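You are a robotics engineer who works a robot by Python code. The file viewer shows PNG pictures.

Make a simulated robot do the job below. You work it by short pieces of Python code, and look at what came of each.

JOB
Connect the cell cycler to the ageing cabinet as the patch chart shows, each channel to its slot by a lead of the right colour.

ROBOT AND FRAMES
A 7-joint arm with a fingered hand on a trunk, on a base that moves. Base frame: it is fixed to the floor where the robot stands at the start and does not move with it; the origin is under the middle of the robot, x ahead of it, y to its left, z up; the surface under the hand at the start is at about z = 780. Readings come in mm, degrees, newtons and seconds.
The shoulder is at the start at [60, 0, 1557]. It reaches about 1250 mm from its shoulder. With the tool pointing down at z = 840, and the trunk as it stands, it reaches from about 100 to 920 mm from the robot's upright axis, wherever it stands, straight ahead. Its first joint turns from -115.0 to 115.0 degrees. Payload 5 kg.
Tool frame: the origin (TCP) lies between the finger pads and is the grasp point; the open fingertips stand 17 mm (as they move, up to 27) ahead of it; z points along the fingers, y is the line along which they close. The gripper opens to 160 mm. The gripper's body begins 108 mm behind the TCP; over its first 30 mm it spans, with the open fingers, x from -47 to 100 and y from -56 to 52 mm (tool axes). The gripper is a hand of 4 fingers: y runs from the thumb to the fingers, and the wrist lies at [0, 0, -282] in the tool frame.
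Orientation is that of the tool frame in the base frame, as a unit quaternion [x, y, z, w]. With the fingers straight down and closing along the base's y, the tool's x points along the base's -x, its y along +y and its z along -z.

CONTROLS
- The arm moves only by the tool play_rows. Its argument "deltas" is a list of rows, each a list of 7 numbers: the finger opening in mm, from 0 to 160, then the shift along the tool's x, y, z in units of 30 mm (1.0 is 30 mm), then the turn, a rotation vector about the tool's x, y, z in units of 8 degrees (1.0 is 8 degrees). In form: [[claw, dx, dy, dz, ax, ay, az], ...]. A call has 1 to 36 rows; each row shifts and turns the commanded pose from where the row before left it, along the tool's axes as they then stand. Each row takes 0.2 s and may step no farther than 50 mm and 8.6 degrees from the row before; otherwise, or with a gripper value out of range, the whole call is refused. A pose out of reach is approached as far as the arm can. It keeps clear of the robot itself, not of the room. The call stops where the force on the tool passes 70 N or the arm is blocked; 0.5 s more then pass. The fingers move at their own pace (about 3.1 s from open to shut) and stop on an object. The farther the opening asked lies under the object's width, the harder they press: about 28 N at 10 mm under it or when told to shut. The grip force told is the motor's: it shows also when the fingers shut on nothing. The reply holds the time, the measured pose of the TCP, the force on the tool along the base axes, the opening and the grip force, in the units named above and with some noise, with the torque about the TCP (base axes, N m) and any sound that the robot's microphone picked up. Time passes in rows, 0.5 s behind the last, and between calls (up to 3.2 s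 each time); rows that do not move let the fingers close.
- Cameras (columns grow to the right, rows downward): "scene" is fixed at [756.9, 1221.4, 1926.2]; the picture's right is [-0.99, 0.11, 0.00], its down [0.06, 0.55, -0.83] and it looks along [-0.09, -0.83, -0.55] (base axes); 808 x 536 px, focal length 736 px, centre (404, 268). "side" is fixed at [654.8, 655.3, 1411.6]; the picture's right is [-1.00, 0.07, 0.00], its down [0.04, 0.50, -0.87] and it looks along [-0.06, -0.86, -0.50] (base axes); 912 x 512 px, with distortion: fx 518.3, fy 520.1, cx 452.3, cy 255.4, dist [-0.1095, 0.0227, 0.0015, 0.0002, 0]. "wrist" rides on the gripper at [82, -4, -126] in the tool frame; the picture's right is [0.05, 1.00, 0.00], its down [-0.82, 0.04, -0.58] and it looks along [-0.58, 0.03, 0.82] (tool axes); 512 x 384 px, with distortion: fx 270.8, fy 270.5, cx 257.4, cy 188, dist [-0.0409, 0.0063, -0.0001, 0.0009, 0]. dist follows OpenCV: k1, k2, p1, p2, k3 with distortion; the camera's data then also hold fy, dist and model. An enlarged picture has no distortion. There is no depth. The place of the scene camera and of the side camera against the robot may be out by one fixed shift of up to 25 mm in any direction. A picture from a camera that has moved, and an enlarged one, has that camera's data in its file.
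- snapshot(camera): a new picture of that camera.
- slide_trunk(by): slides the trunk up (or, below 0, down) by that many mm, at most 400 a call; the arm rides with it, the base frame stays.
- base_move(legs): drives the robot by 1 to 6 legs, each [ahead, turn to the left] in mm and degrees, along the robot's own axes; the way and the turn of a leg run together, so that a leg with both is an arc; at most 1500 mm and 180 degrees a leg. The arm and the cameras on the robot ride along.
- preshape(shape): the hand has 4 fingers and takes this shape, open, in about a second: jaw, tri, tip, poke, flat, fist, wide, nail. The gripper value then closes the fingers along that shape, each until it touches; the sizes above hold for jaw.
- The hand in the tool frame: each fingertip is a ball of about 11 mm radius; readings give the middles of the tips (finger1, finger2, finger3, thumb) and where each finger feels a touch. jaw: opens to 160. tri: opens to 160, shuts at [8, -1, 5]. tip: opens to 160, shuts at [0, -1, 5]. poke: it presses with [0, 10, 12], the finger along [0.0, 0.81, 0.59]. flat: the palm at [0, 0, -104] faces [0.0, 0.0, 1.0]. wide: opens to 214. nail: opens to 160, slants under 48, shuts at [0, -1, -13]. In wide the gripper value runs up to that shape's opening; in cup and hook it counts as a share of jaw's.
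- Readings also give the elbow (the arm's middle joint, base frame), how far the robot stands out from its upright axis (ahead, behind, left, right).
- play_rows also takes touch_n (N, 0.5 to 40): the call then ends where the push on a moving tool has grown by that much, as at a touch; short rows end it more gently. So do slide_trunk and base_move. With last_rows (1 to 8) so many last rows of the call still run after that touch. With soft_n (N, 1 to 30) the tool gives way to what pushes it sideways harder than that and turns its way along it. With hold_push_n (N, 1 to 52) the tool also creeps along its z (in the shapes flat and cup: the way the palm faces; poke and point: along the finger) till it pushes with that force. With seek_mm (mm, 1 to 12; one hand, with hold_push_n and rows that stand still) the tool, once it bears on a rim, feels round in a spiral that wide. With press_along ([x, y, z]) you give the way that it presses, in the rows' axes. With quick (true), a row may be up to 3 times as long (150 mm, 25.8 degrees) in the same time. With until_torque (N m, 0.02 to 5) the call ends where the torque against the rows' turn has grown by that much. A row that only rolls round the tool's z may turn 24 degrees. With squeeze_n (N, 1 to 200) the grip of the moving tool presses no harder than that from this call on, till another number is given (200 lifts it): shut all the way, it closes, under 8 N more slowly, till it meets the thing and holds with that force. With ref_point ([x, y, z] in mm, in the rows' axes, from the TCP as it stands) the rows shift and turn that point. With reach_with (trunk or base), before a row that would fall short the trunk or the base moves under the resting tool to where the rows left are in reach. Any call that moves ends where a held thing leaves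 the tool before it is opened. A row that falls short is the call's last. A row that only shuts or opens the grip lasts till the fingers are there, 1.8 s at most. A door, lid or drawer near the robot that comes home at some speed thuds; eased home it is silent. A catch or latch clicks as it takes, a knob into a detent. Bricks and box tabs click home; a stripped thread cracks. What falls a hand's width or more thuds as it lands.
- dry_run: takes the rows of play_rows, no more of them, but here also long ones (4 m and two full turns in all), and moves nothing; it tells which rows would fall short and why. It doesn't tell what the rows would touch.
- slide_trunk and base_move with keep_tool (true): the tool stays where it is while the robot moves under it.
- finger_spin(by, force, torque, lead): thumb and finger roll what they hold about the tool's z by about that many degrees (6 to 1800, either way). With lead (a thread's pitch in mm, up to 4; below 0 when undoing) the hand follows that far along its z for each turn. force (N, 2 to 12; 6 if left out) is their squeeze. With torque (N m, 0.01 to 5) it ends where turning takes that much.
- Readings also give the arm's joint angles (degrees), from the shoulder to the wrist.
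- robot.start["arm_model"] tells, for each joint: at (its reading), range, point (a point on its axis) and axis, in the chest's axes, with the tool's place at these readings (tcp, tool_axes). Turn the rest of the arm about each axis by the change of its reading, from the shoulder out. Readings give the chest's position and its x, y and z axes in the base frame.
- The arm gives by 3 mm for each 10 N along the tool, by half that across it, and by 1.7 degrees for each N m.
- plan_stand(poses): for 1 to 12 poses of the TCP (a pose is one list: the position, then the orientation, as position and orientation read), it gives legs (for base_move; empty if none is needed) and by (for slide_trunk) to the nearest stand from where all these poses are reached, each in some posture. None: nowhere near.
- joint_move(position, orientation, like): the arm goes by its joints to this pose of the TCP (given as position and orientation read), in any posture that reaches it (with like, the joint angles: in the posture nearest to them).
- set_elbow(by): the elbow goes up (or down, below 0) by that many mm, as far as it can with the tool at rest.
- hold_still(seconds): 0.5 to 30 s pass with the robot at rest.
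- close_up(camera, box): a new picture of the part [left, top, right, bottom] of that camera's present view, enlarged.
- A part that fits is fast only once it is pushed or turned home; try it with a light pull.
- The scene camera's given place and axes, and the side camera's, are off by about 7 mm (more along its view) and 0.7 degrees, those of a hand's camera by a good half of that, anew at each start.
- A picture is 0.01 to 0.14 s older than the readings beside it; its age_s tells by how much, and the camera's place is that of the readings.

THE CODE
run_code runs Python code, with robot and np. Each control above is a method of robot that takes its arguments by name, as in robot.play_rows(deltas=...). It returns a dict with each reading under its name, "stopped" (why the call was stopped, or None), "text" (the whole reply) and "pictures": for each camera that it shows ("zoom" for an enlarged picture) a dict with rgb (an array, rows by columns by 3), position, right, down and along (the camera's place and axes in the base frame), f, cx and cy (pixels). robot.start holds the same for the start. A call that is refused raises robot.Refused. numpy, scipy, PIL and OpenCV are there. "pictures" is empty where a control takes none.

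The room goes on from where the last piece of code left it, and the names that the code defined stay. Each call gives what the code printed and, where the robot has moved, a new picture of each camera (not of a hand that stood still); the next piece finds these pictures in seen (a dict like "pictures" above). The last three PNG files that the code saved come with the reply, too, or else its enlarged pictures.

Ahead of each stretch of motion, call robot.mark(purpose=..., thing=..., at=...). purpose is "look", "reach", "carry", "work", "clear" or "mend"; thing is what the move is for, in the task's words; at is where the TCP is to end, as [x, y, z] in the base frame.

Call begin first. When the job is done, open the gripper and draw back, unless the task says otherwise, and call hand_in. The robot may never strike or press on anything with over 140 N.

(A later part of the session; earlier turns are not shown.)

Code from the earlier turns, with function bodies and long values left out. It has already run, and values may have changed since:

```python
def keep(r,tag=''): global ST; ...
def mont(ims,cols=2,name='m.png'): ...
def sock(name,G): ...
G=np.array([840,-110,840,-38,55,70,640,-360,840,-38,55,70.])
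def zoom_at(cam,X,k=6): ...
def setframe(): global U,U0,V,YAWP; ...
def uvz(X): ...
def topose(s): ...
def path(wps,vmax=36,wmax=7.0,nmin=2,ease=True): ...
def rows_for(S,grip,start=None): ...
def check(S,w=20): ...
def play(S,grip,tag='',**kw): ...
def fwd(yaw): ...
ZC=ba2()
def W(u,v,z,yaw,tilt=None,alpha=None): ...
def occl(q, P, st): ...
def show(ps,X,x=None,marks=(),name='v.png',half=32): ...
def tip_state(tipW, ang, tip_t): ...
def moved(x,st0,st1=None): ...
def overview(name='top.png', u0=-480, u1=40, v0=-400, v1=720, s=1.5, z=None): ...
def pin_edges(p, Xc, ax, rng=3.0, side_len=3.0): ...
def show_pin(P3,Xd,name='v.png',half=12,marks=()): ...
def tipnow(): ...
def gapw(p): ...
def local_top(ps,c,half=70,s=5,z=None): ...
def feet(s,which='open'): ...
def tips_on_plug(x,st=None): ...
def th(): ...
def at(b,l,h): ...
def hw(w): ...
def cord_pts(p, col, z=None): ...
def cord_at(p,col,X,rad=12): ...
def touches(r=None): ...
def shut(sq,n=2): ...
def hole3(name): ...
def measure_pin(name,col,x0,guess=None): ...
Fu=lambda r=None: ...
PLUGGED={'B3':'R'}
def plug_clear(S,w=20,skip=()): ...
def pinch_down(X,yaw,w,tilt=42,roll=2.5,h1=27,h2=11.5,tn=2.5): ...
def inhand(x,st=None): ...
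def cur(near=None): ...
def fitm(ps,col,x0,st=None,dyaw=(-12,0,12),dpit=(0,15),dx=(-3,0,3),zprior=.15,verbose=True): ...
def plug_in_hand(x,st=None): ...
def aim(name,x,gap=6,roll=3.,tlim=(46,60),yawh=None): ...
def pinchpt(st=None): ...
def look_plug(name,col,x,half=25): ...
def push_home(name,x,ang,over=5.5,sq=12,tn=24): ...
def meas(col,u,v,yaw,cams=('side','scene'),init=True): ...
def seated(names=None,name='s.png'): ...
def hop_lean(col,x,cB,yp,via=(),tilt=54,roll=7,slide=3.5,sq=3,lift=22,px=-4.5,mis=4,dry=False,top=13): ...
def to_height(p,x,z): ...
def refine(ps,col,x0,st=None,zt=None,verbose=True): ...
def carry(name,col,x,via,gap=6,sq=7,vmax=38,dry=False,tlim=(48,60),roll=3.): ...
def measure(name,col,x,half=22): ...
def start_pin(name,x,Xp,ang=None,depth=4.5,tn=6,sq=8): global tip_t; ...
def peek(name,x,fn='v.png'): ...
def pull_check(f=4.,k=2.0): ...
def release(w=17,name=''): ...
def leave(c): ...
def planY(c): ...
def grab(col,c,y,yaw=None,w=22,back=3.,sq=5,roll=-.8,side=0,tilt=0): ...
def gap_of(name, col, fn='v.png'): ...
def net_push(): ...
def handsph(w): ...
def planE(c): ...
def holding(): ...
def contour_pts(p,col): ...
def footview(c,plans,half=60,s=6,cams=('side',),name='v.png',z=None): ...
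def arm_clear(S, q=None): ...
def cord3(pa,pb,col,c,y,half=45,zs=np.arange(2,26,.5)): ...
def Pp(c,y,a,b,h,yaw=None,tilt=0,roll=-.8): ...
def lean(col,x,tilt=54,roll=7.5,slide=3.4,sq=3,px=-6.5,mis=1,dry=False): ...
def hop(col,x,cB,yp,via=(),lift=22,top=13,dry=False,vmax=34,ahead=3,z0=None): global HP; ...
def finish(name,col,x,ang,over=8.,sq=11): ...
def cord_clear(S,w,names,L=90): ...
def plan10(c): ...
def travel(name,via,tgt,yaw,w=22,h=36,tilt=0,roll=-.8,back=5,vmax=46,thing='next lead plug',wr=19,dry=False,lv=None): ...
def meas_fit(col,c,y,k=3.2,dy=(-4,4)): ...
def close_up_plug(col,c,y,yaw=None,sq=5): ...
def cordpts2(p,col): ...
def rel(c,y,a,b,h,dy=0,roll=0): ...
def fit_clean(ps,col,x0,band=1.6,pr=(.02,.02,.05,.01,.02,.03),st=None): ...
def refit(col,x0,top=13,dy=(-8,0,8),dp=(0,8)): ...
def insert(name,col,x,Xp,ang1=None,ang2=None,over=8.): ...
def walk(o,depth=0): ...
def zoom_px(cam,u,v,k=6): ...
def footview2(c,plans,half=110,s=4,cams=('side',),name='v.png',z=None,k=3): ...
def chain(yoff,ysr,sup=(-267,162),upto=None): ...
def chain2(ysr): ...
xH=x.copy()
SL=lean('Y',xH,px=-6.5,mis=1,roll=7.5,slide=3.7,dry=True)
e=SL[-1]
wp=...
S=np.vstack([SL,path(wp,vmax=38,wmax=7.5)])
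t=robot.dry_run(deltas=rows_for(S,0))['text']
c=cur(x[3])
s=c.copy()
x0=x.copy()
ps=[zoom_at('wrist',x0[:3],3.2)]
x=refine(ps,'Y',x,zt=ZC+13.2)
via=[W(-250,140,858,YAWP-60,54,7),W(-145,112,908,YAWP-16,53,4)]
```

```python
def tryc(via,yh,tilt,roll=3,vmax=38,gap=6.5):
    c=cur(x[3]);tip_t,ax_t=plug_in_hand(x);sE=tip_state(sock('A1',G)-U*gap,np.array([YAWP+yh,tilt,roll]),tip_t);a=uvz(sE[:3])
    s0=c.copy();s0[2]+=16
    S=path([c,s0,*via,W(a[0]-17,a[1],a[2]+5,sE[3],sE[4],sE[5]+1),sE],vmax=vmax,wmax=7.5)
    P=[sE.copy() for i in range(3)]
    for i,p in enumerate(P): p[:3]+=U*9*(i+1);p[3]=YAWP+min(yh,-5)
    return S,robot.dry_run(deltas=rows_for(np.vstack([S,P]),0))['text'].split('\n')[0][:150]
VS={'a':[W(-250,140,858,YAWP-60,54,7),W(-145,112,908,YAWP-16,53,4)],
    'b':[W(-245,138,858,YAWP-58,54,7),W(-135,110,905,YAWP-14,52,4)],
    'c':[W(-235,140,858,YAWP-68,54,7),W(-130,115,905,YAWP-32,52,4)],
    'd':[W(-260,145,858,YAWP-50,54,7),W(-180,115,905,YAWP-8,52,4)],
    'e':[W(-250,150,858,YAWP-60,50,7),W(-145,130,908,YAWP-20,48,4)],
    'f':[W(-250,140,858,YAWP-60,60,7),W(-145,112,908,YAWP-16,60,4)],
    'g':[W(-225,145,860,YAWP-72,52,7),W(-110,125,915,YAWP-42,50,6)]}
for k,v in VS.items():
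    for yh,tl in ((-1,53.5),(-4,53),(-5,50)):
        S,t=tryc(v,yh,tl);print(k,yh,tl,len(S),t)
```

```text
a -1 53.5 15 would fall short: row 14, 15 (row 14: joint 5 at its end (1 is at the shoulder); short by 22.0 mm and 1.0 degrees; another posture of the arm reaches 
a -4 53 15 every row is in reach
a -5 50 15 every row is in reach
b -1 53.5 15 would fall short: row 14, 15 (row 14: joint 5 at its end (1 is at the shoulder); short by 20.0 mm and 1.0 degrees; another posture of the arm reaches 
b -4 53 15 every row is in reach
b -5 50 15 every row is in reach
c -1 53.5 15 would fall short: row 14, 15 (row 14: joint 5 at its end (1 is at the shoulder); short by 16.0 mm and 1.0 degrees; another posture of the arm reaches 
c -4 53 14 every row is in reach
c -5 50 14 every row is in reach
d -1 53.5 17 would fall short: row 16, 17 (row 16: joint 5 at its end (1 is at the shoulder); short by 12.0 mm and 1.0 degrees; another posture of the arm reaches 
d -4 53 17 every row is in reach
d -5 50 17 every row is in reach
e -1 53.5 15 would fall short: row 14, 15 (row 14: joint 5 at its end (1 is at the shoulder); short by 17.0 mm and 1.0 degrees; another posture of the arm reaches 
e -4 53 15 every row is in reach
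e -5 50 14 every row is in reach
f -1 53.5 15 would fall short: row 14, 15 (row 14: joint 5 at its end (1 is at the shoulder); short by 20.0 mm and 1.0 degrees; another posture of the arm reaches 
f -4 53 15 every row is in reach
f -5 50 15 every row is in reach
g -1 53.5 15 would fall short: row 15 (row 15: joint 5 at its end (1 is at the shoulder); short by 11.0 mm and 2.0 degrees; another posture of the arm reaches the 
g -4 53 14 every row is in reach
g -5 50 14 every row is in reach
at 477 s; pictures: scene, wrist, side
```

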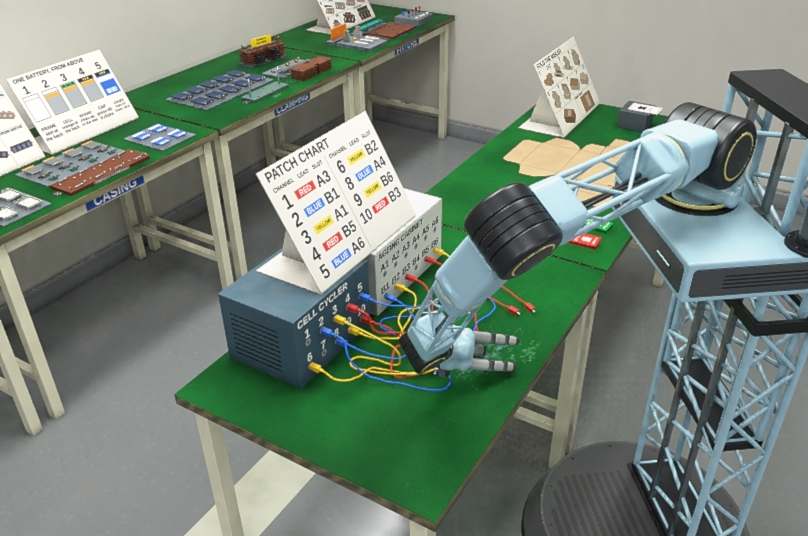

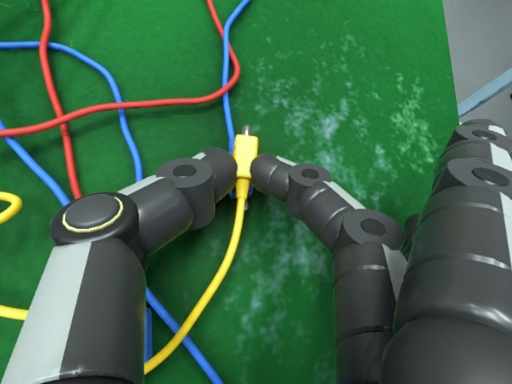

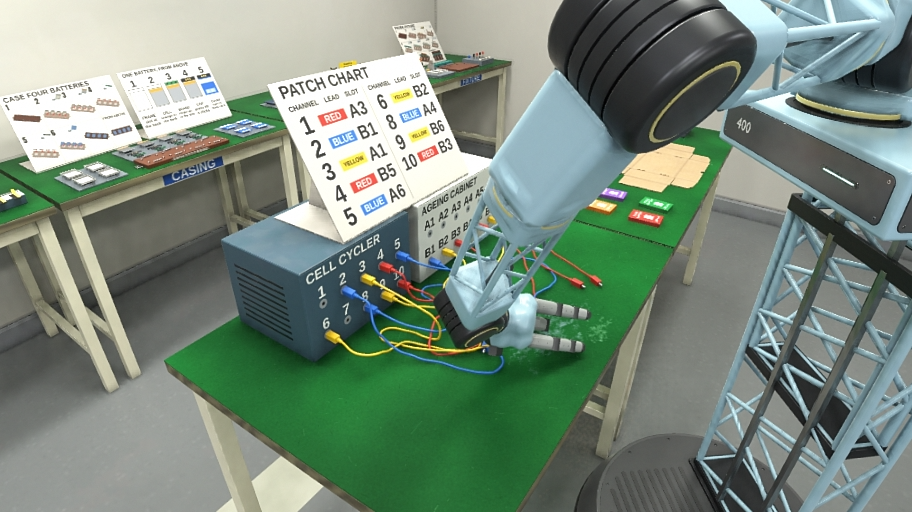

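```python
def probe(via,yh,tilt,roll,offs):
    S,t=tryc(via,yh,tilt,roll);e=S[-1];P=[]
    for du,dv,dz,dy in offs:
        p=e.copy();p[:3]+=U*du+V*dv+[0,0,dz];p[3]+=dy;P.append(p)
    return robot.dry_run(deltas=rows_for(np.vstack([S,P]),0))['text'].split('\n')[0][:140],len(S)
offs=[(0,5,0,0),(0,-5,0,0),(0,0,5,0),(0,0,-5,0),(10,0,0,0),(25,0,0,0),(25,0,0,1),(25,0,0,2),(25,0,0,3),(25,0,0,4)]
for yh,tl,ro in ((-4,53,3),(-4,50,3),(-3,51,3),(-3,51,0),(-3,51,7),(-5,52,3)):
    print(yh,tl,ro,probe(VS['c'],yh,tl,ro,offs))
```

```text
-4 53 3 ('every row is in reach', 14)
-4 50 3 ('every row is in reach', 14)
-3 51 3 ('every row is in reach', 14)
-3 51 0 ('every row is in reach', 14)
-3 51 7 ('every row is in reach', 14)
-5 52 3 ('every row is in reach', 14)
at 477 s; pictures: scene, wrist, side
```

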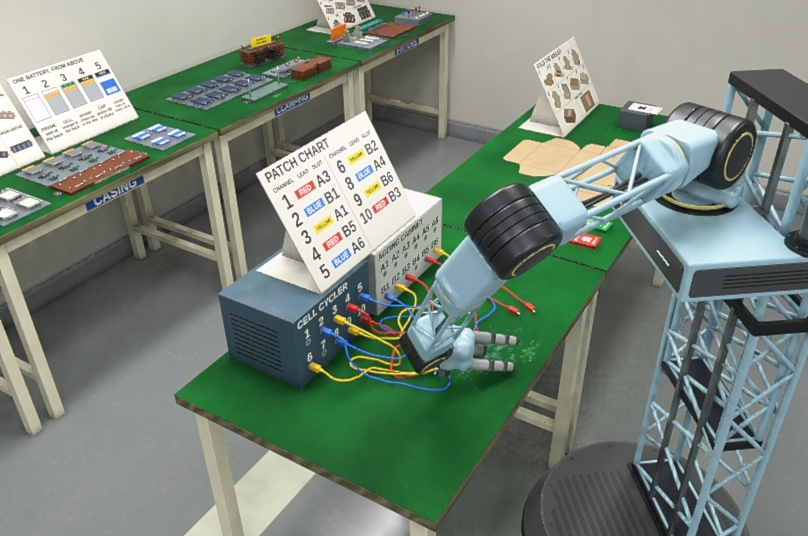

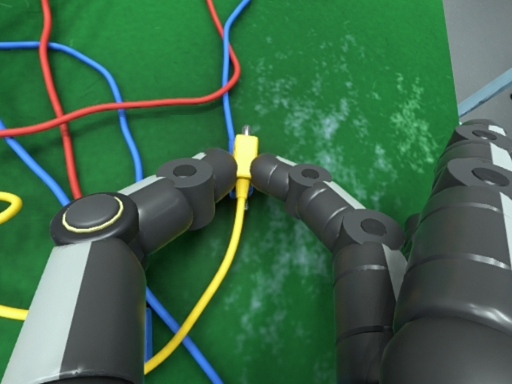

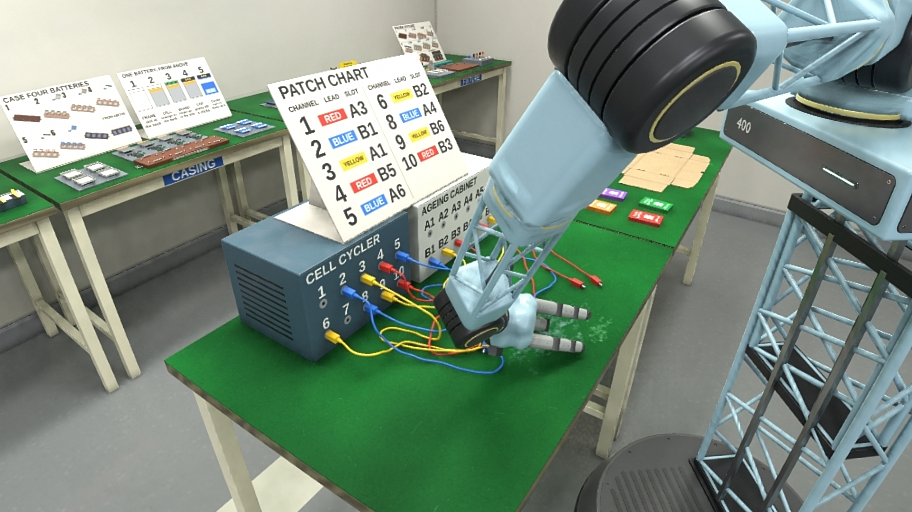

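```python
def carry(name,col,x,via,gap=6,sq=7,vmax=38,dry=False,tlim=(48,60),roll=3.,yawh=None):
    c=cur(x[3]);sE=aim(name,x,gap,roll,tlim,yawh);a=uvz(sE[:3])
    s0=c.copy();s0[2]+=16;s0[5]=max(c[5],7)
    S=path([c,s0,*via,W(a[0]-17,a[1],a[2]+5,sE[3],sE[4],sE[5]+1),sE],vmax=vmax,wmax=7.5)
    print(len(S),check(S),'plugged',np.min(plug_clear(S)))
    t=robot.dry_run(deltas=rows_for(S,0))['text'];assert 'every row' in t,t
    if dry: return S
    assert check(S)[:2].min()>0
    robot.mark(purpose='carry',thing={'R':'red','Y':'yellow','B':'blue'}[col]+' lead plug to socket '+name,at=topose(sE)[0].tolist())
    st0=ST;r=play(S,0,'carry',squeeze_n=sq);print('holding',holding(),'F uvz',Fu())
    if r['stopped'] or not holding(): return None,None
    return measure(name,col,moved(x,st0))
S=carry('A1','Y',x,VS['c'],gap=7.5,roll=3,dry=True,tlim=(47,52.5),yawh=-4,vmax=32);print(cord_clear(S,10,['5','4','B1','B2','B3']))
xL=x.copy()
x,Xp=carry('A1','Y',xL,VS['c'],gap=7.5,roll=3,tlim=(47,52.5),yawh=-4,vmax=32)
```

```text
aim: tilt 52.5 hand yaw -4 plug yaw -6.1 pitch -0.8 pinch [-37.2 110.  891.7]
15 [21.74 52.74 15.37] plugged 52.0
[112. 105.  95.  88.  82.  78.  75.  72.  68.  65.  64.  62.  57.  49.  45.]
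aim: tilt 52.5 hand yaw -4 plug yaw -6.1 pitch -0.8 pinch [-37.2 110.  891.7]
15 [21.74 52.74 15.37] plugged 52.0
t 483.1 stopped: None | pinch [ 610.04 -329.79  891.73  -41.93   52.42    3.29] uvz [-37.52 111.15 891.73] | F [-0.8, 0.3, 0.2] T [-0.01, 0.0, 0.02] | w 5.1 6.8 | q [8.1, 68.2, -15.0, 125.5, -163.5, 58.8, -72.4]
    fingertips: [[29.8, 101.7, 3.6], [0.2, 10.0, 4.9], [-29.9, 94.9, 4.5], [-0.1, -15.4, 3.8]]
    touch: [-, [-0.5, 4.3, 4.5], -, [-0.8, -7.7, 4.1]]
    joints allow a turn about the tool's z of: [300.0, -100.0]
holding True F uvz [-0.82 -0.25  0.2 ]
pin centre - hole [-8.97  0.64  0.16] yaw,pitch [-5.1  1.7] dt 1.0 each [1. 1.] [37. 58.] [41, 63] view off [-0.2  0.8 -0.2]
finger, thumb in plug frame [ -8.49 -10.48   3.31] [-9.94 14.83  1.4 ] mid [-9.22  2.17  2.36]
at 483 s; pictures: scene, wrist, side, v.png
```

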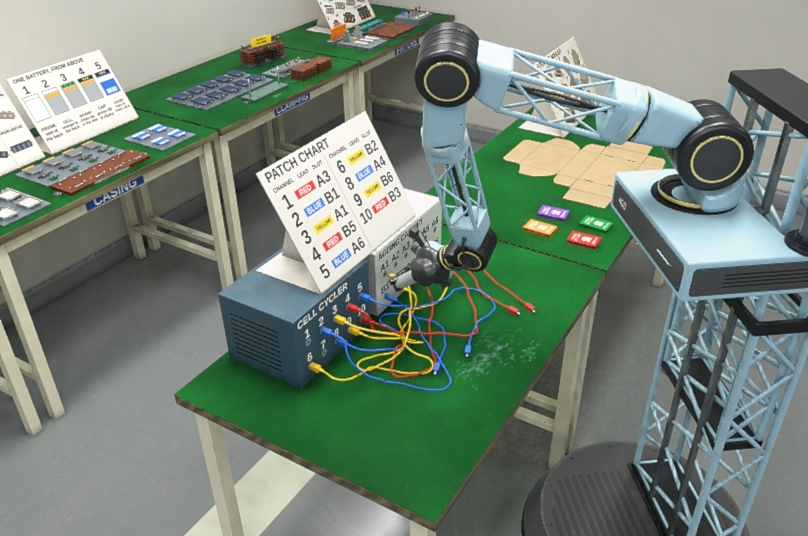

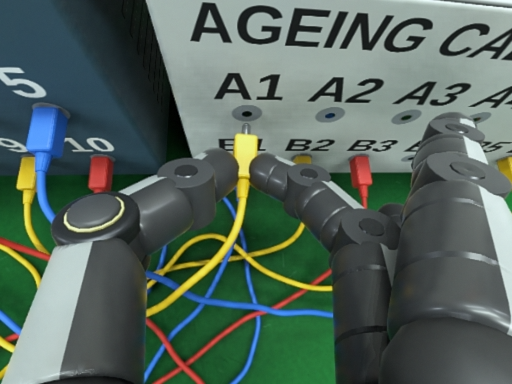

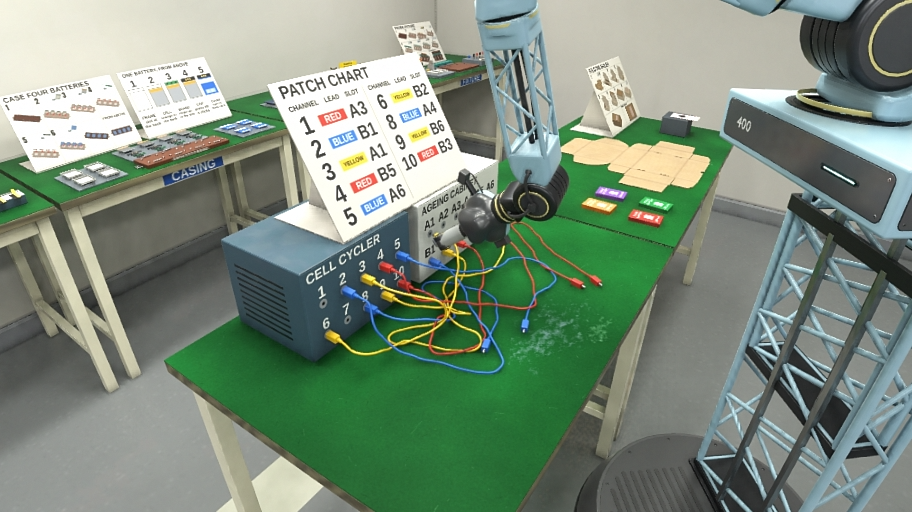

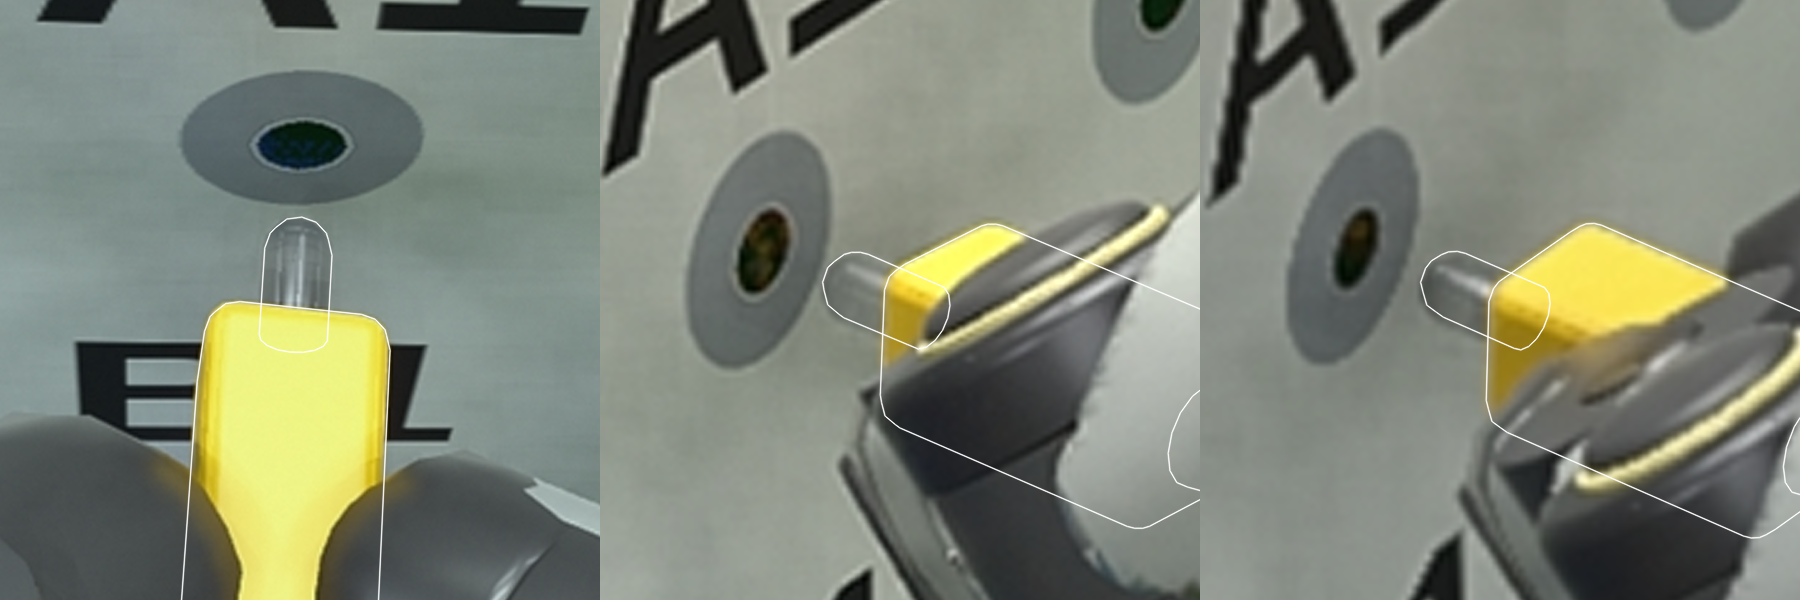

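```python
x,ok=insert('A1','Y',x,Xp,[YAWP-4,51.5,3],[YAWP-4.5,51,3]);print(ok,PLUGGED)
```

```text
t 484.6 stopped: None | pinch [ 617.06 -336.09  892.66  -41.26   51.48    2.59] uvz [-28.12 110.44 892.66] | F [-2.5, 2.3, 0.1] T [-0.03, 0.01, -0.04] | w 4.7 8.7 | q [19.3, 65.6, -5.3, 124.6, -163.9, 59.6, -83.8]
    fingertips: [[30.4, 102.1, 2.5], [0.1, 9.7, 5.6], [-29.9, 94.9, 4.5], [-0.1, -15.4, 3.8]]
    touch: [-, [0.0, 6.4, 5.5], -, [-1.1, -7.5, 4.2]]
    joints allow a turn about the tool's z of: [300.0, -90.0]
F uvz [-3.38  0.3   0.1 ] tip-hole (rigid) [3.02 0.05 0.66] spare u -6.7
side [ 0.   -2.26  0.19] go 13.6
t 485.9 stopped: None | pinch [ 623.77 -342.93  891.71  -42.3    50.7     2.81] uvz [-18.63 109.12 891.71] | F [-9.1, 7.8, -0.3] T [0.01, 0.04, 0.03] | w 5.3 10.3 | q [19.3, 65.2, -5.6, 123.4, -163.1, 57.0, -84.2]
    fingertips: [[30.4, 102.1, 2.5], [-0.5, 9.8, 5.0], [-29.9, 94.9, 4.5], [0.0, -13.2, 3.0]]
    touch: [-, [0.2, 6.3, 4.8], -, [-0.3, -7.1, 3.5]]
    joints allow a turn about the tool's z of: [310.0, -90.0]
    heard: snap
F uvz [-11.97   0.62  -0.3 ]
net 12.0
t 486.6 stopped: None | pinch [ 620.99 -342.94  891.74  -42.24   51.09    2.82] uvz [-20.83 107.41 891.74] | F [1.4, 0.9, -0.6] T [0.0, -0.03, 0.02] | w 4.8 11.4 | q [19.1, 65.4, -5.6, 123.7, -163.0, 57.9, -84.0]
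    fingertips: [[30.4, 102.1, 2.5], [-0.1, 10.1, 5.8], [-29.9, 94.9, 4.5], [0.0, -13.2, 3.0]]
    touch: [-, [-0.1, 6.0, 4.3], -, [0.4, -7.4, 4.2]]
    joints allow a turn about the tool's z of: [310.0, -100.0]
pull 9.0 F uvz [ 0.56  1.57 -0.6 ] hand moved [-2.2 -1.7  0. ] k 1.4
True {'B3': 'R', '10': 'R', 'B2': 'Y', '6': 'Y', 'B6': 'Y', '9': 'Y', '8': 'B', 'B1': 'B', 'B5': 'R', '4': 'R', '2': 'B', '3': 'Y', '5': 'B'}
at 487 s; pictures: scene, wrist, side, m.png, v.png
```

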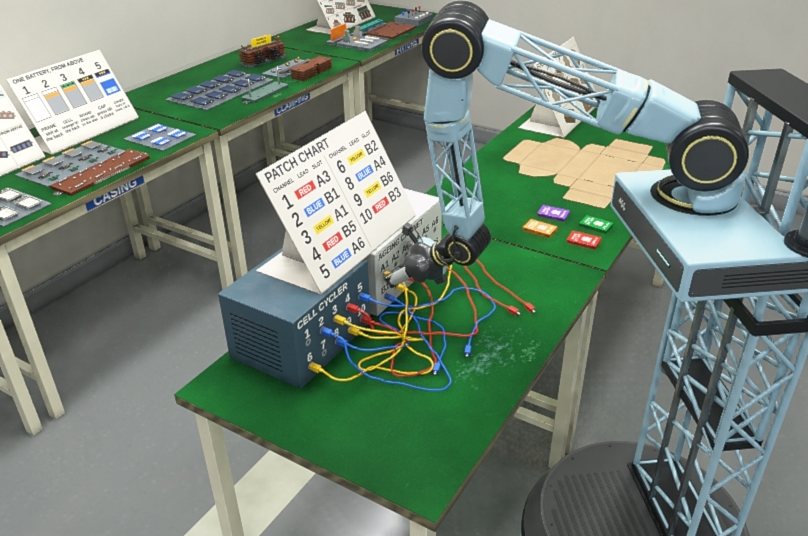

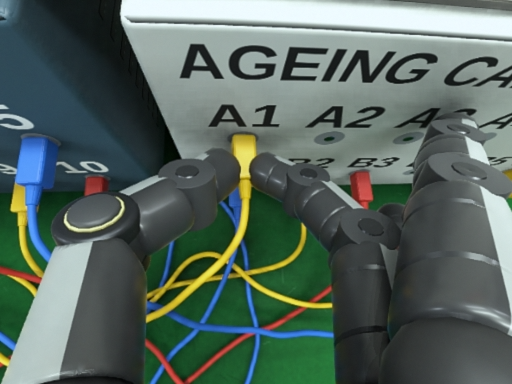

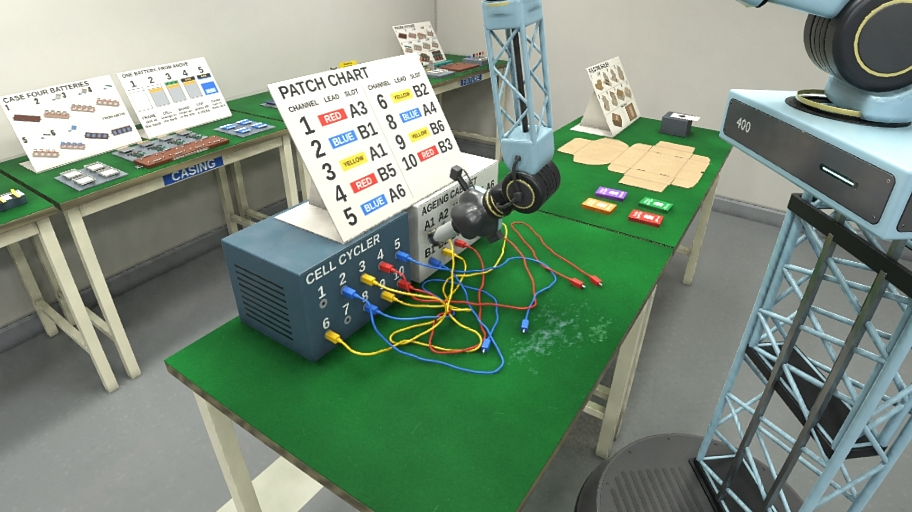

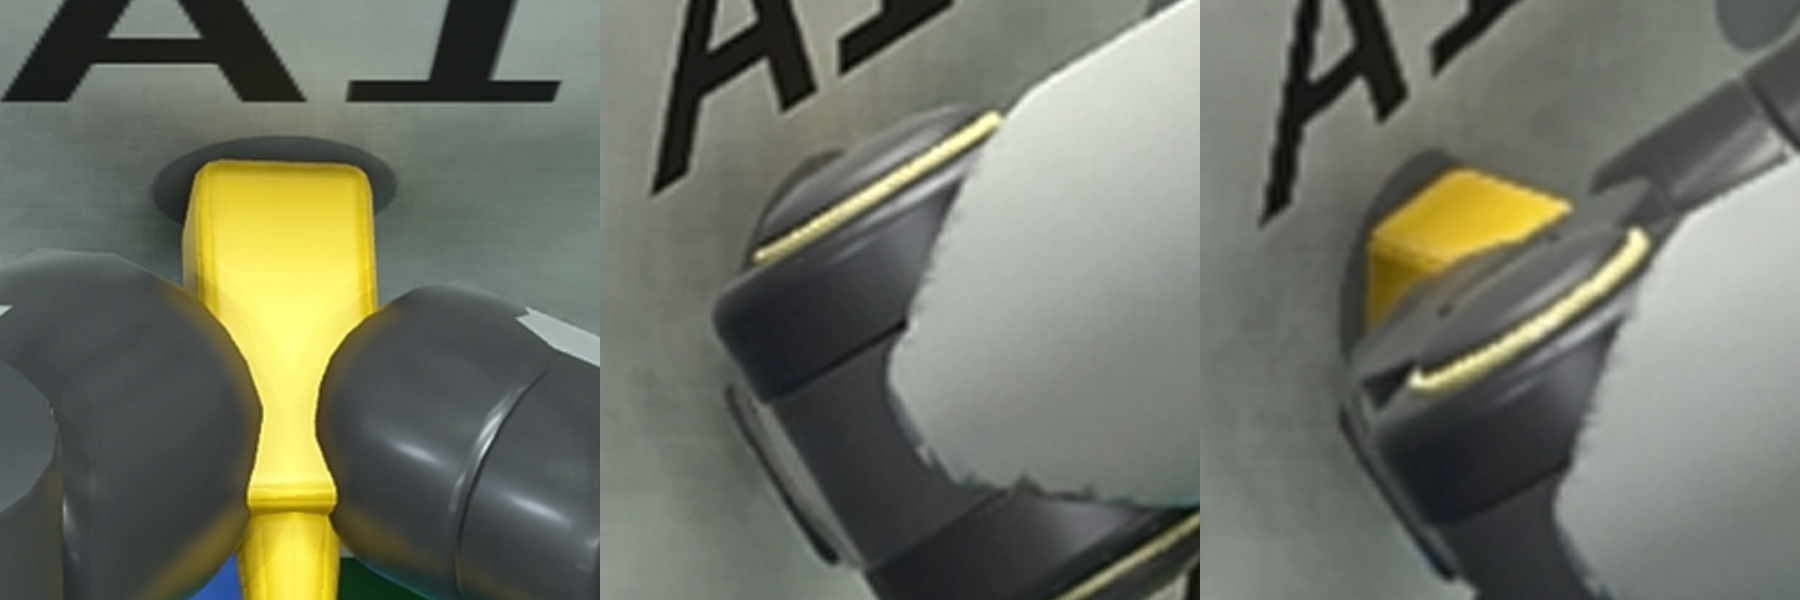

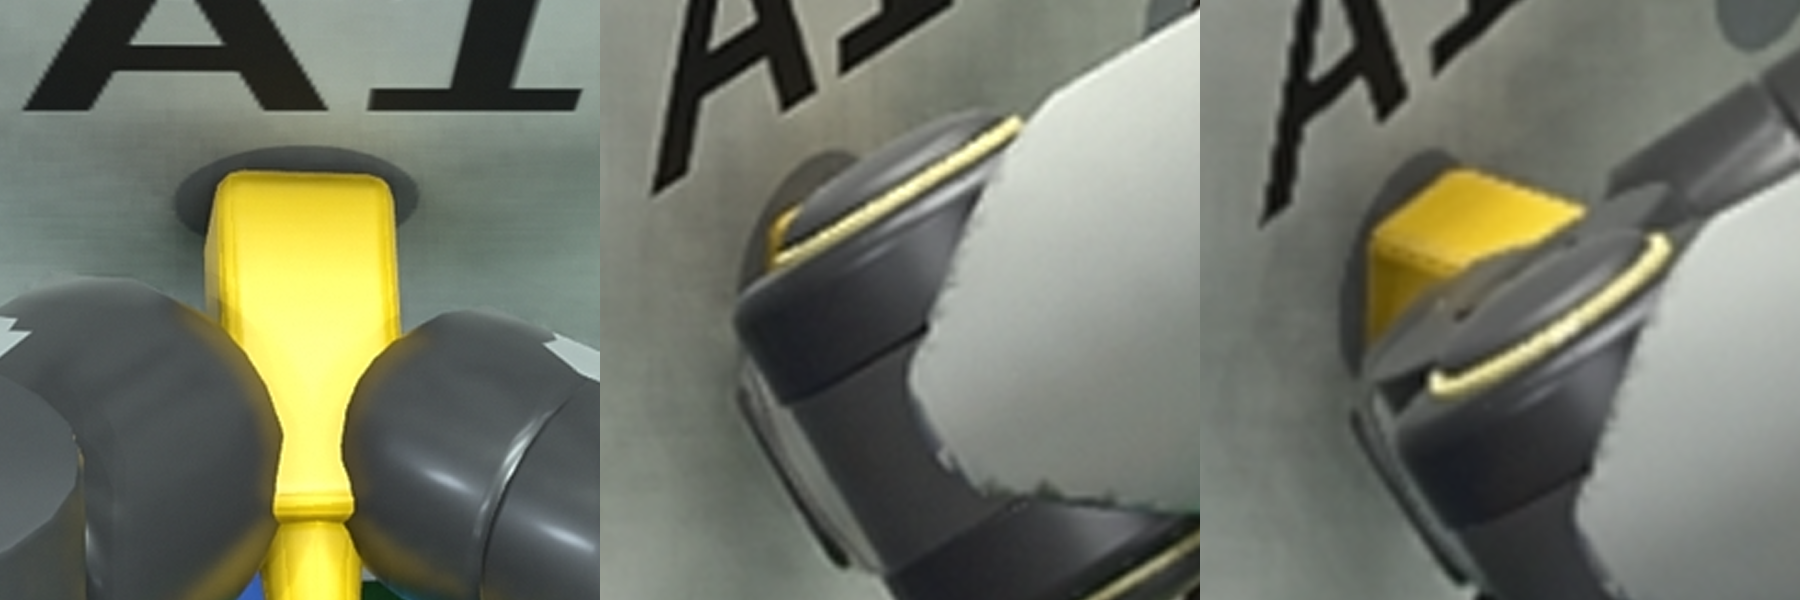

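```python
f=pull_check(4.,1.4);gap_of('A1','Y')
if f>1.5: PLUGGED['A1']='Y'
overview()
```

```text
t 487.3 stopped: None | pinch [ 620.6  -342.44  891.85  -42.13   51.2     2.83] uvz [-21.44 107.57 891.85] | F [5.2, -3.6, -1.0] T [-0.05, -0.02, 0.02] | w 4.5 10.7 | q [19.0, 65.4, -5.6, 123.8, -162.9, 58.1, -83.9]
    fingertips: [[30.4, 102.1, 2.5], [-0.1, 10.3, 6.0], [-29.9, 94.9, 4.5], [0.5, -14.9, 3.2]]
    touch: [-, [0.3, 6.3, 6.0], -, [0.8, -6.7, 3.3]]
    joints allow a turn about the tool's z of: [310.0, -100.0]
pull 2.5 F uvz [ 6.32  0.32 -1.  ] hand moved [-0.6  0.2  0.1] k 2.34
at 487 s; pictures: scene, wrist, side, v.png, top.png
```

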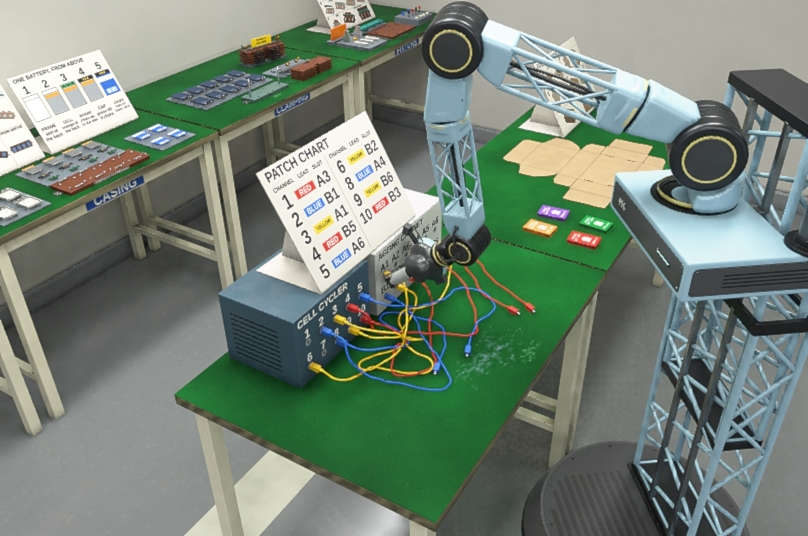

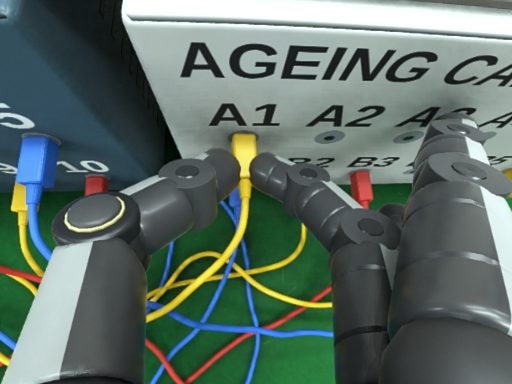

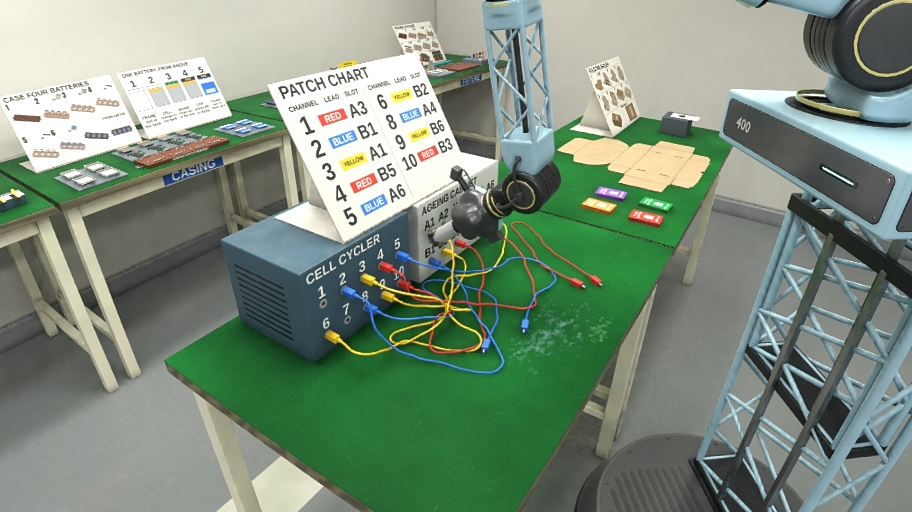

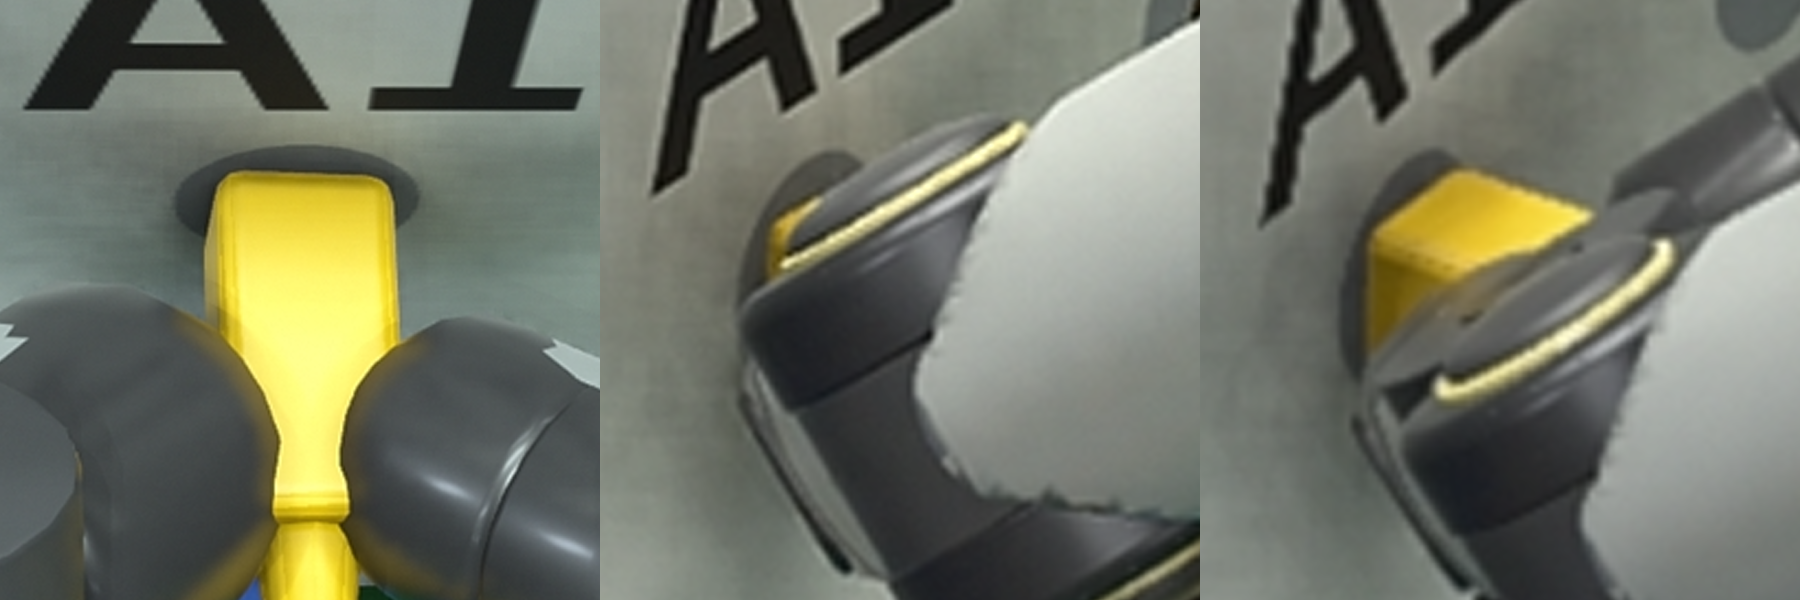

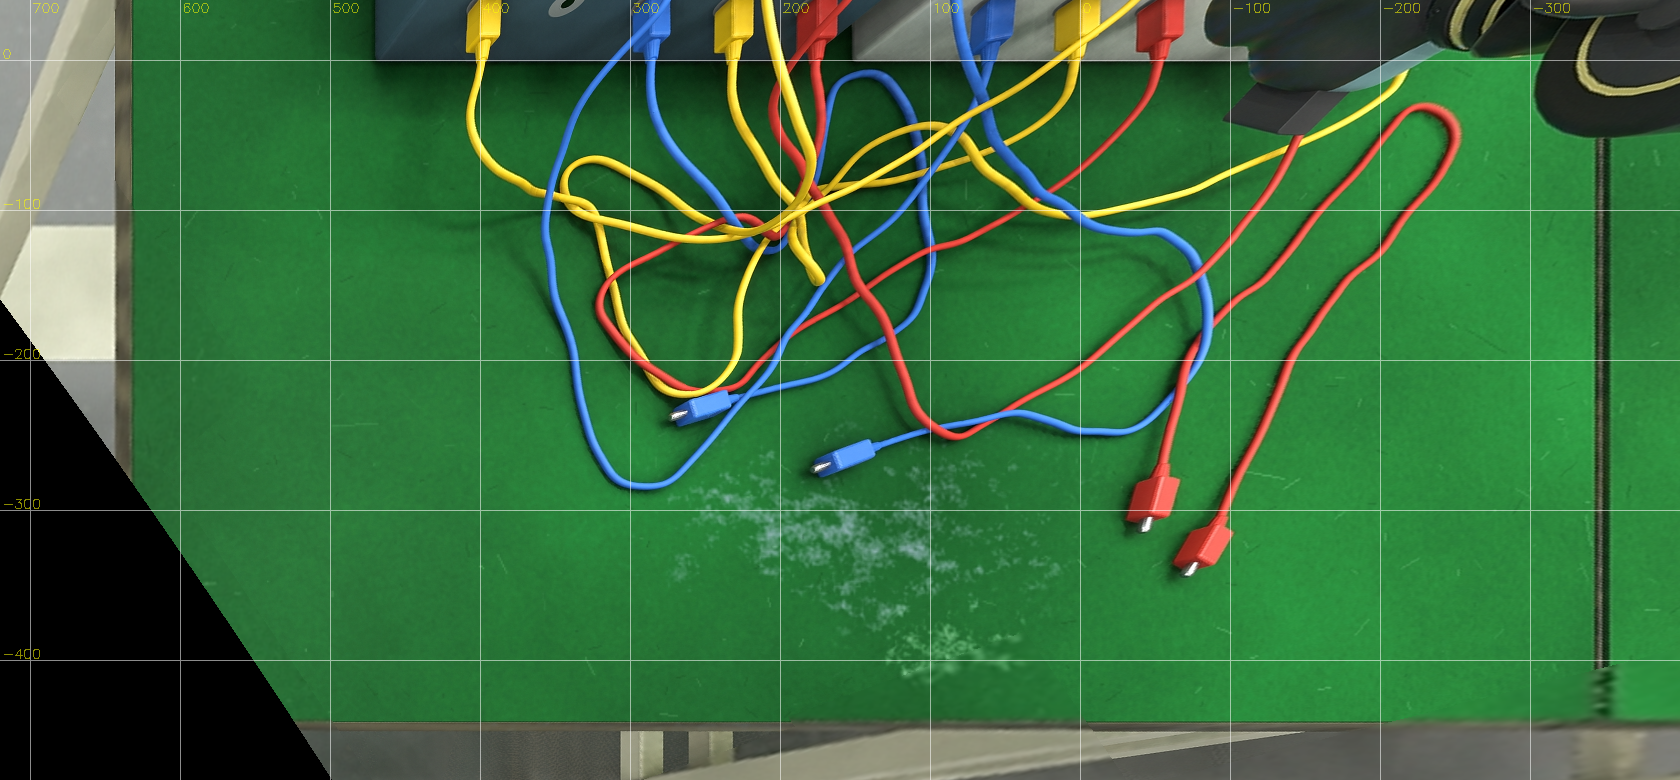

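```python
cB2b,yB2b,i3=meas('B',-232,250,105,init=False)
footview2(cB2b+fwd(yB2b)*5,[(Pp(cB2b,yB2b,32,2,15),6),(Pp(cB2b,yB2b,-6,0,15),16)],cams=('side','scene'),k=6,half=55,s=8)
mont([zoom_at('side',cB2b,6)['rgb'],zoom_at('scene',cB2b,6)['rgb']],2,'m.png')
```

```text
plug [542.   -97.3  787.08] 68.7 res 0.12 uvz [-233.33  253.77  787.08]
   rel yaw 106.3
at 487 s; pictures: v.png, m.png
```

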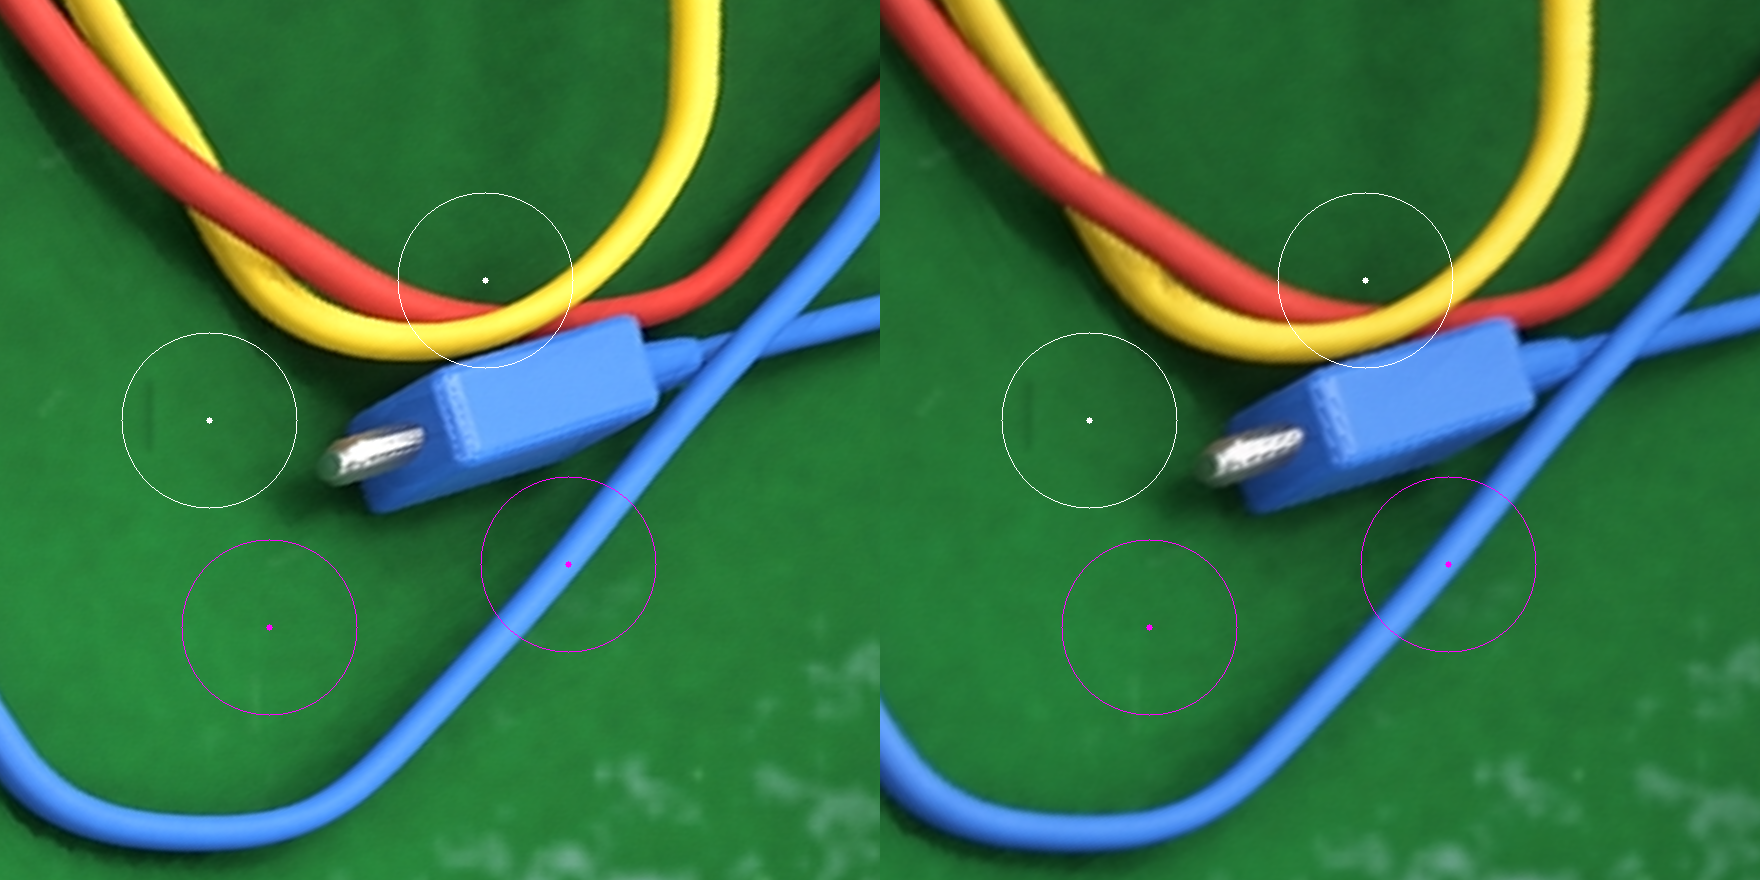

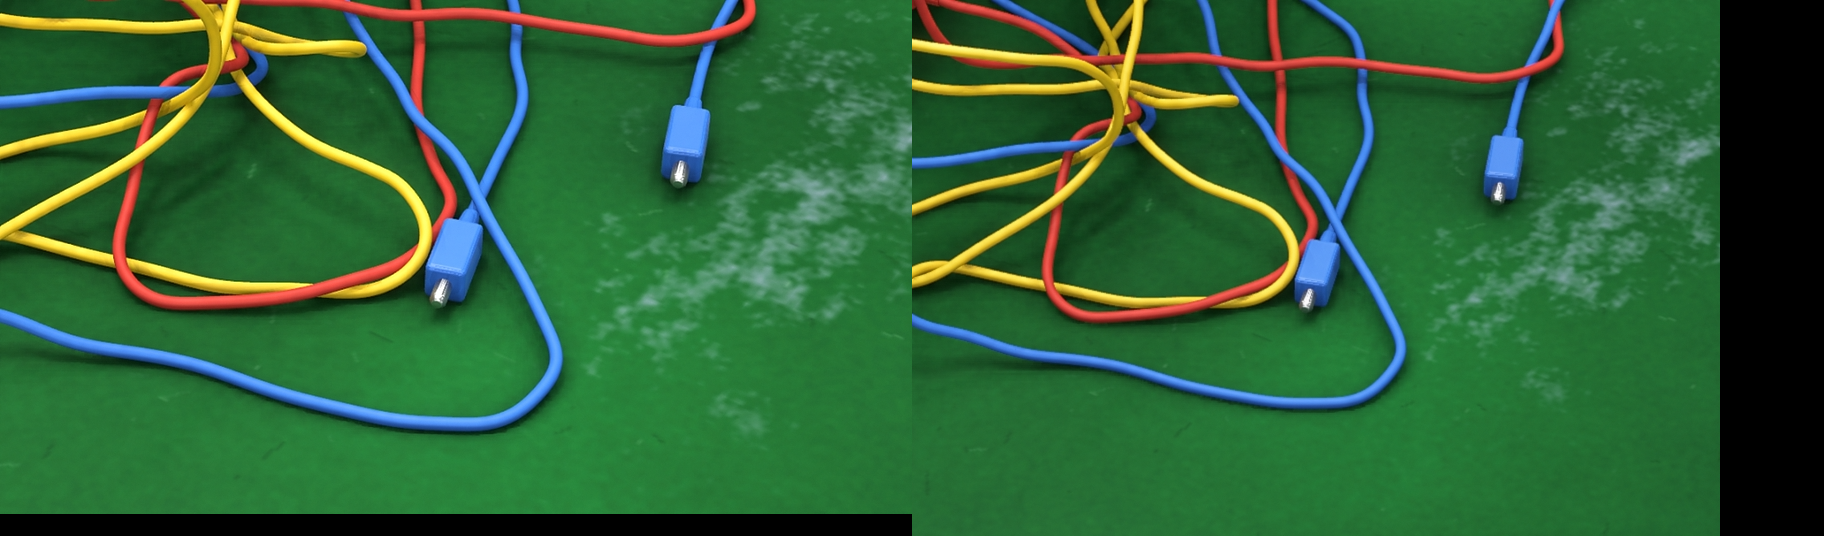

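```python
cR3a,yR3a,i1=meas('R',-293,-48,160,init=False);cR3b,yR3b,i2=meas('R',-325,-83,143,init=False);mont(i1+i2,4,'m.png')
def chain3(ys,sup):
    c=cur(YAWP+356);y=yB2b
    wp=[c,leave(c),W(-140,135,960,YAWP+322,35,2),W(-255,205,935,YAWP+232,8,0),W(-262,275,885,YAWP+138,0,-.8),Pp(cB2b,y,30,2,45),Pp(cB2b,y,-6,0,13),
        W(-250,130,845,YAWP+65,0,0),W(*sup,806,YAWP+ys,0,0),W(*sup,803,YAWP+ys,54,7.5),W(-200,-48,880,YAWP-6,54,6),W(-34,-47.7,893,YAWP-4,50,3),W(-12,-47.7,893,YAWP-5,50,3)]
    return np.vstack([path(wp[:6],vmax=140,wmax=22,ease=False),wp[6],path(wp[6:9],vmax=140,wmax=22,ease=False),path(wp[8:10],vmax=140,wmax=14,ease=False),path(wp[9:],vmax=80,wmax=14,ease=False)])
for ys in (-20,-5,5):
    S=chain3(ys,(-297,-48));t=robot.dry_run(deltas=rows_for(S,20))['text'];print(ys,len(S),check(S),t.split('\n')[0][:260])
```

```text
plug [ 311.65 -296.23  787.08] 126.4 res 0.1 uvz [-294.36  -44.41  787.08]
   rel yaw 164.1
plug [ 265.95 -303.23  787.08] 111.3 res 0.08 uvz [-326.29  -77.85  787.08]
   rel yaw 148.9
-20 27 [-7.88 45.93  0.44] every row is in reach
-5 27 [-7.88 45.93  0.44] every row is in reach
5 26 [-7.88 45.93  0.44] every row is in reach
at 487 s; pictures: scene, wrist, side, m.png
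```

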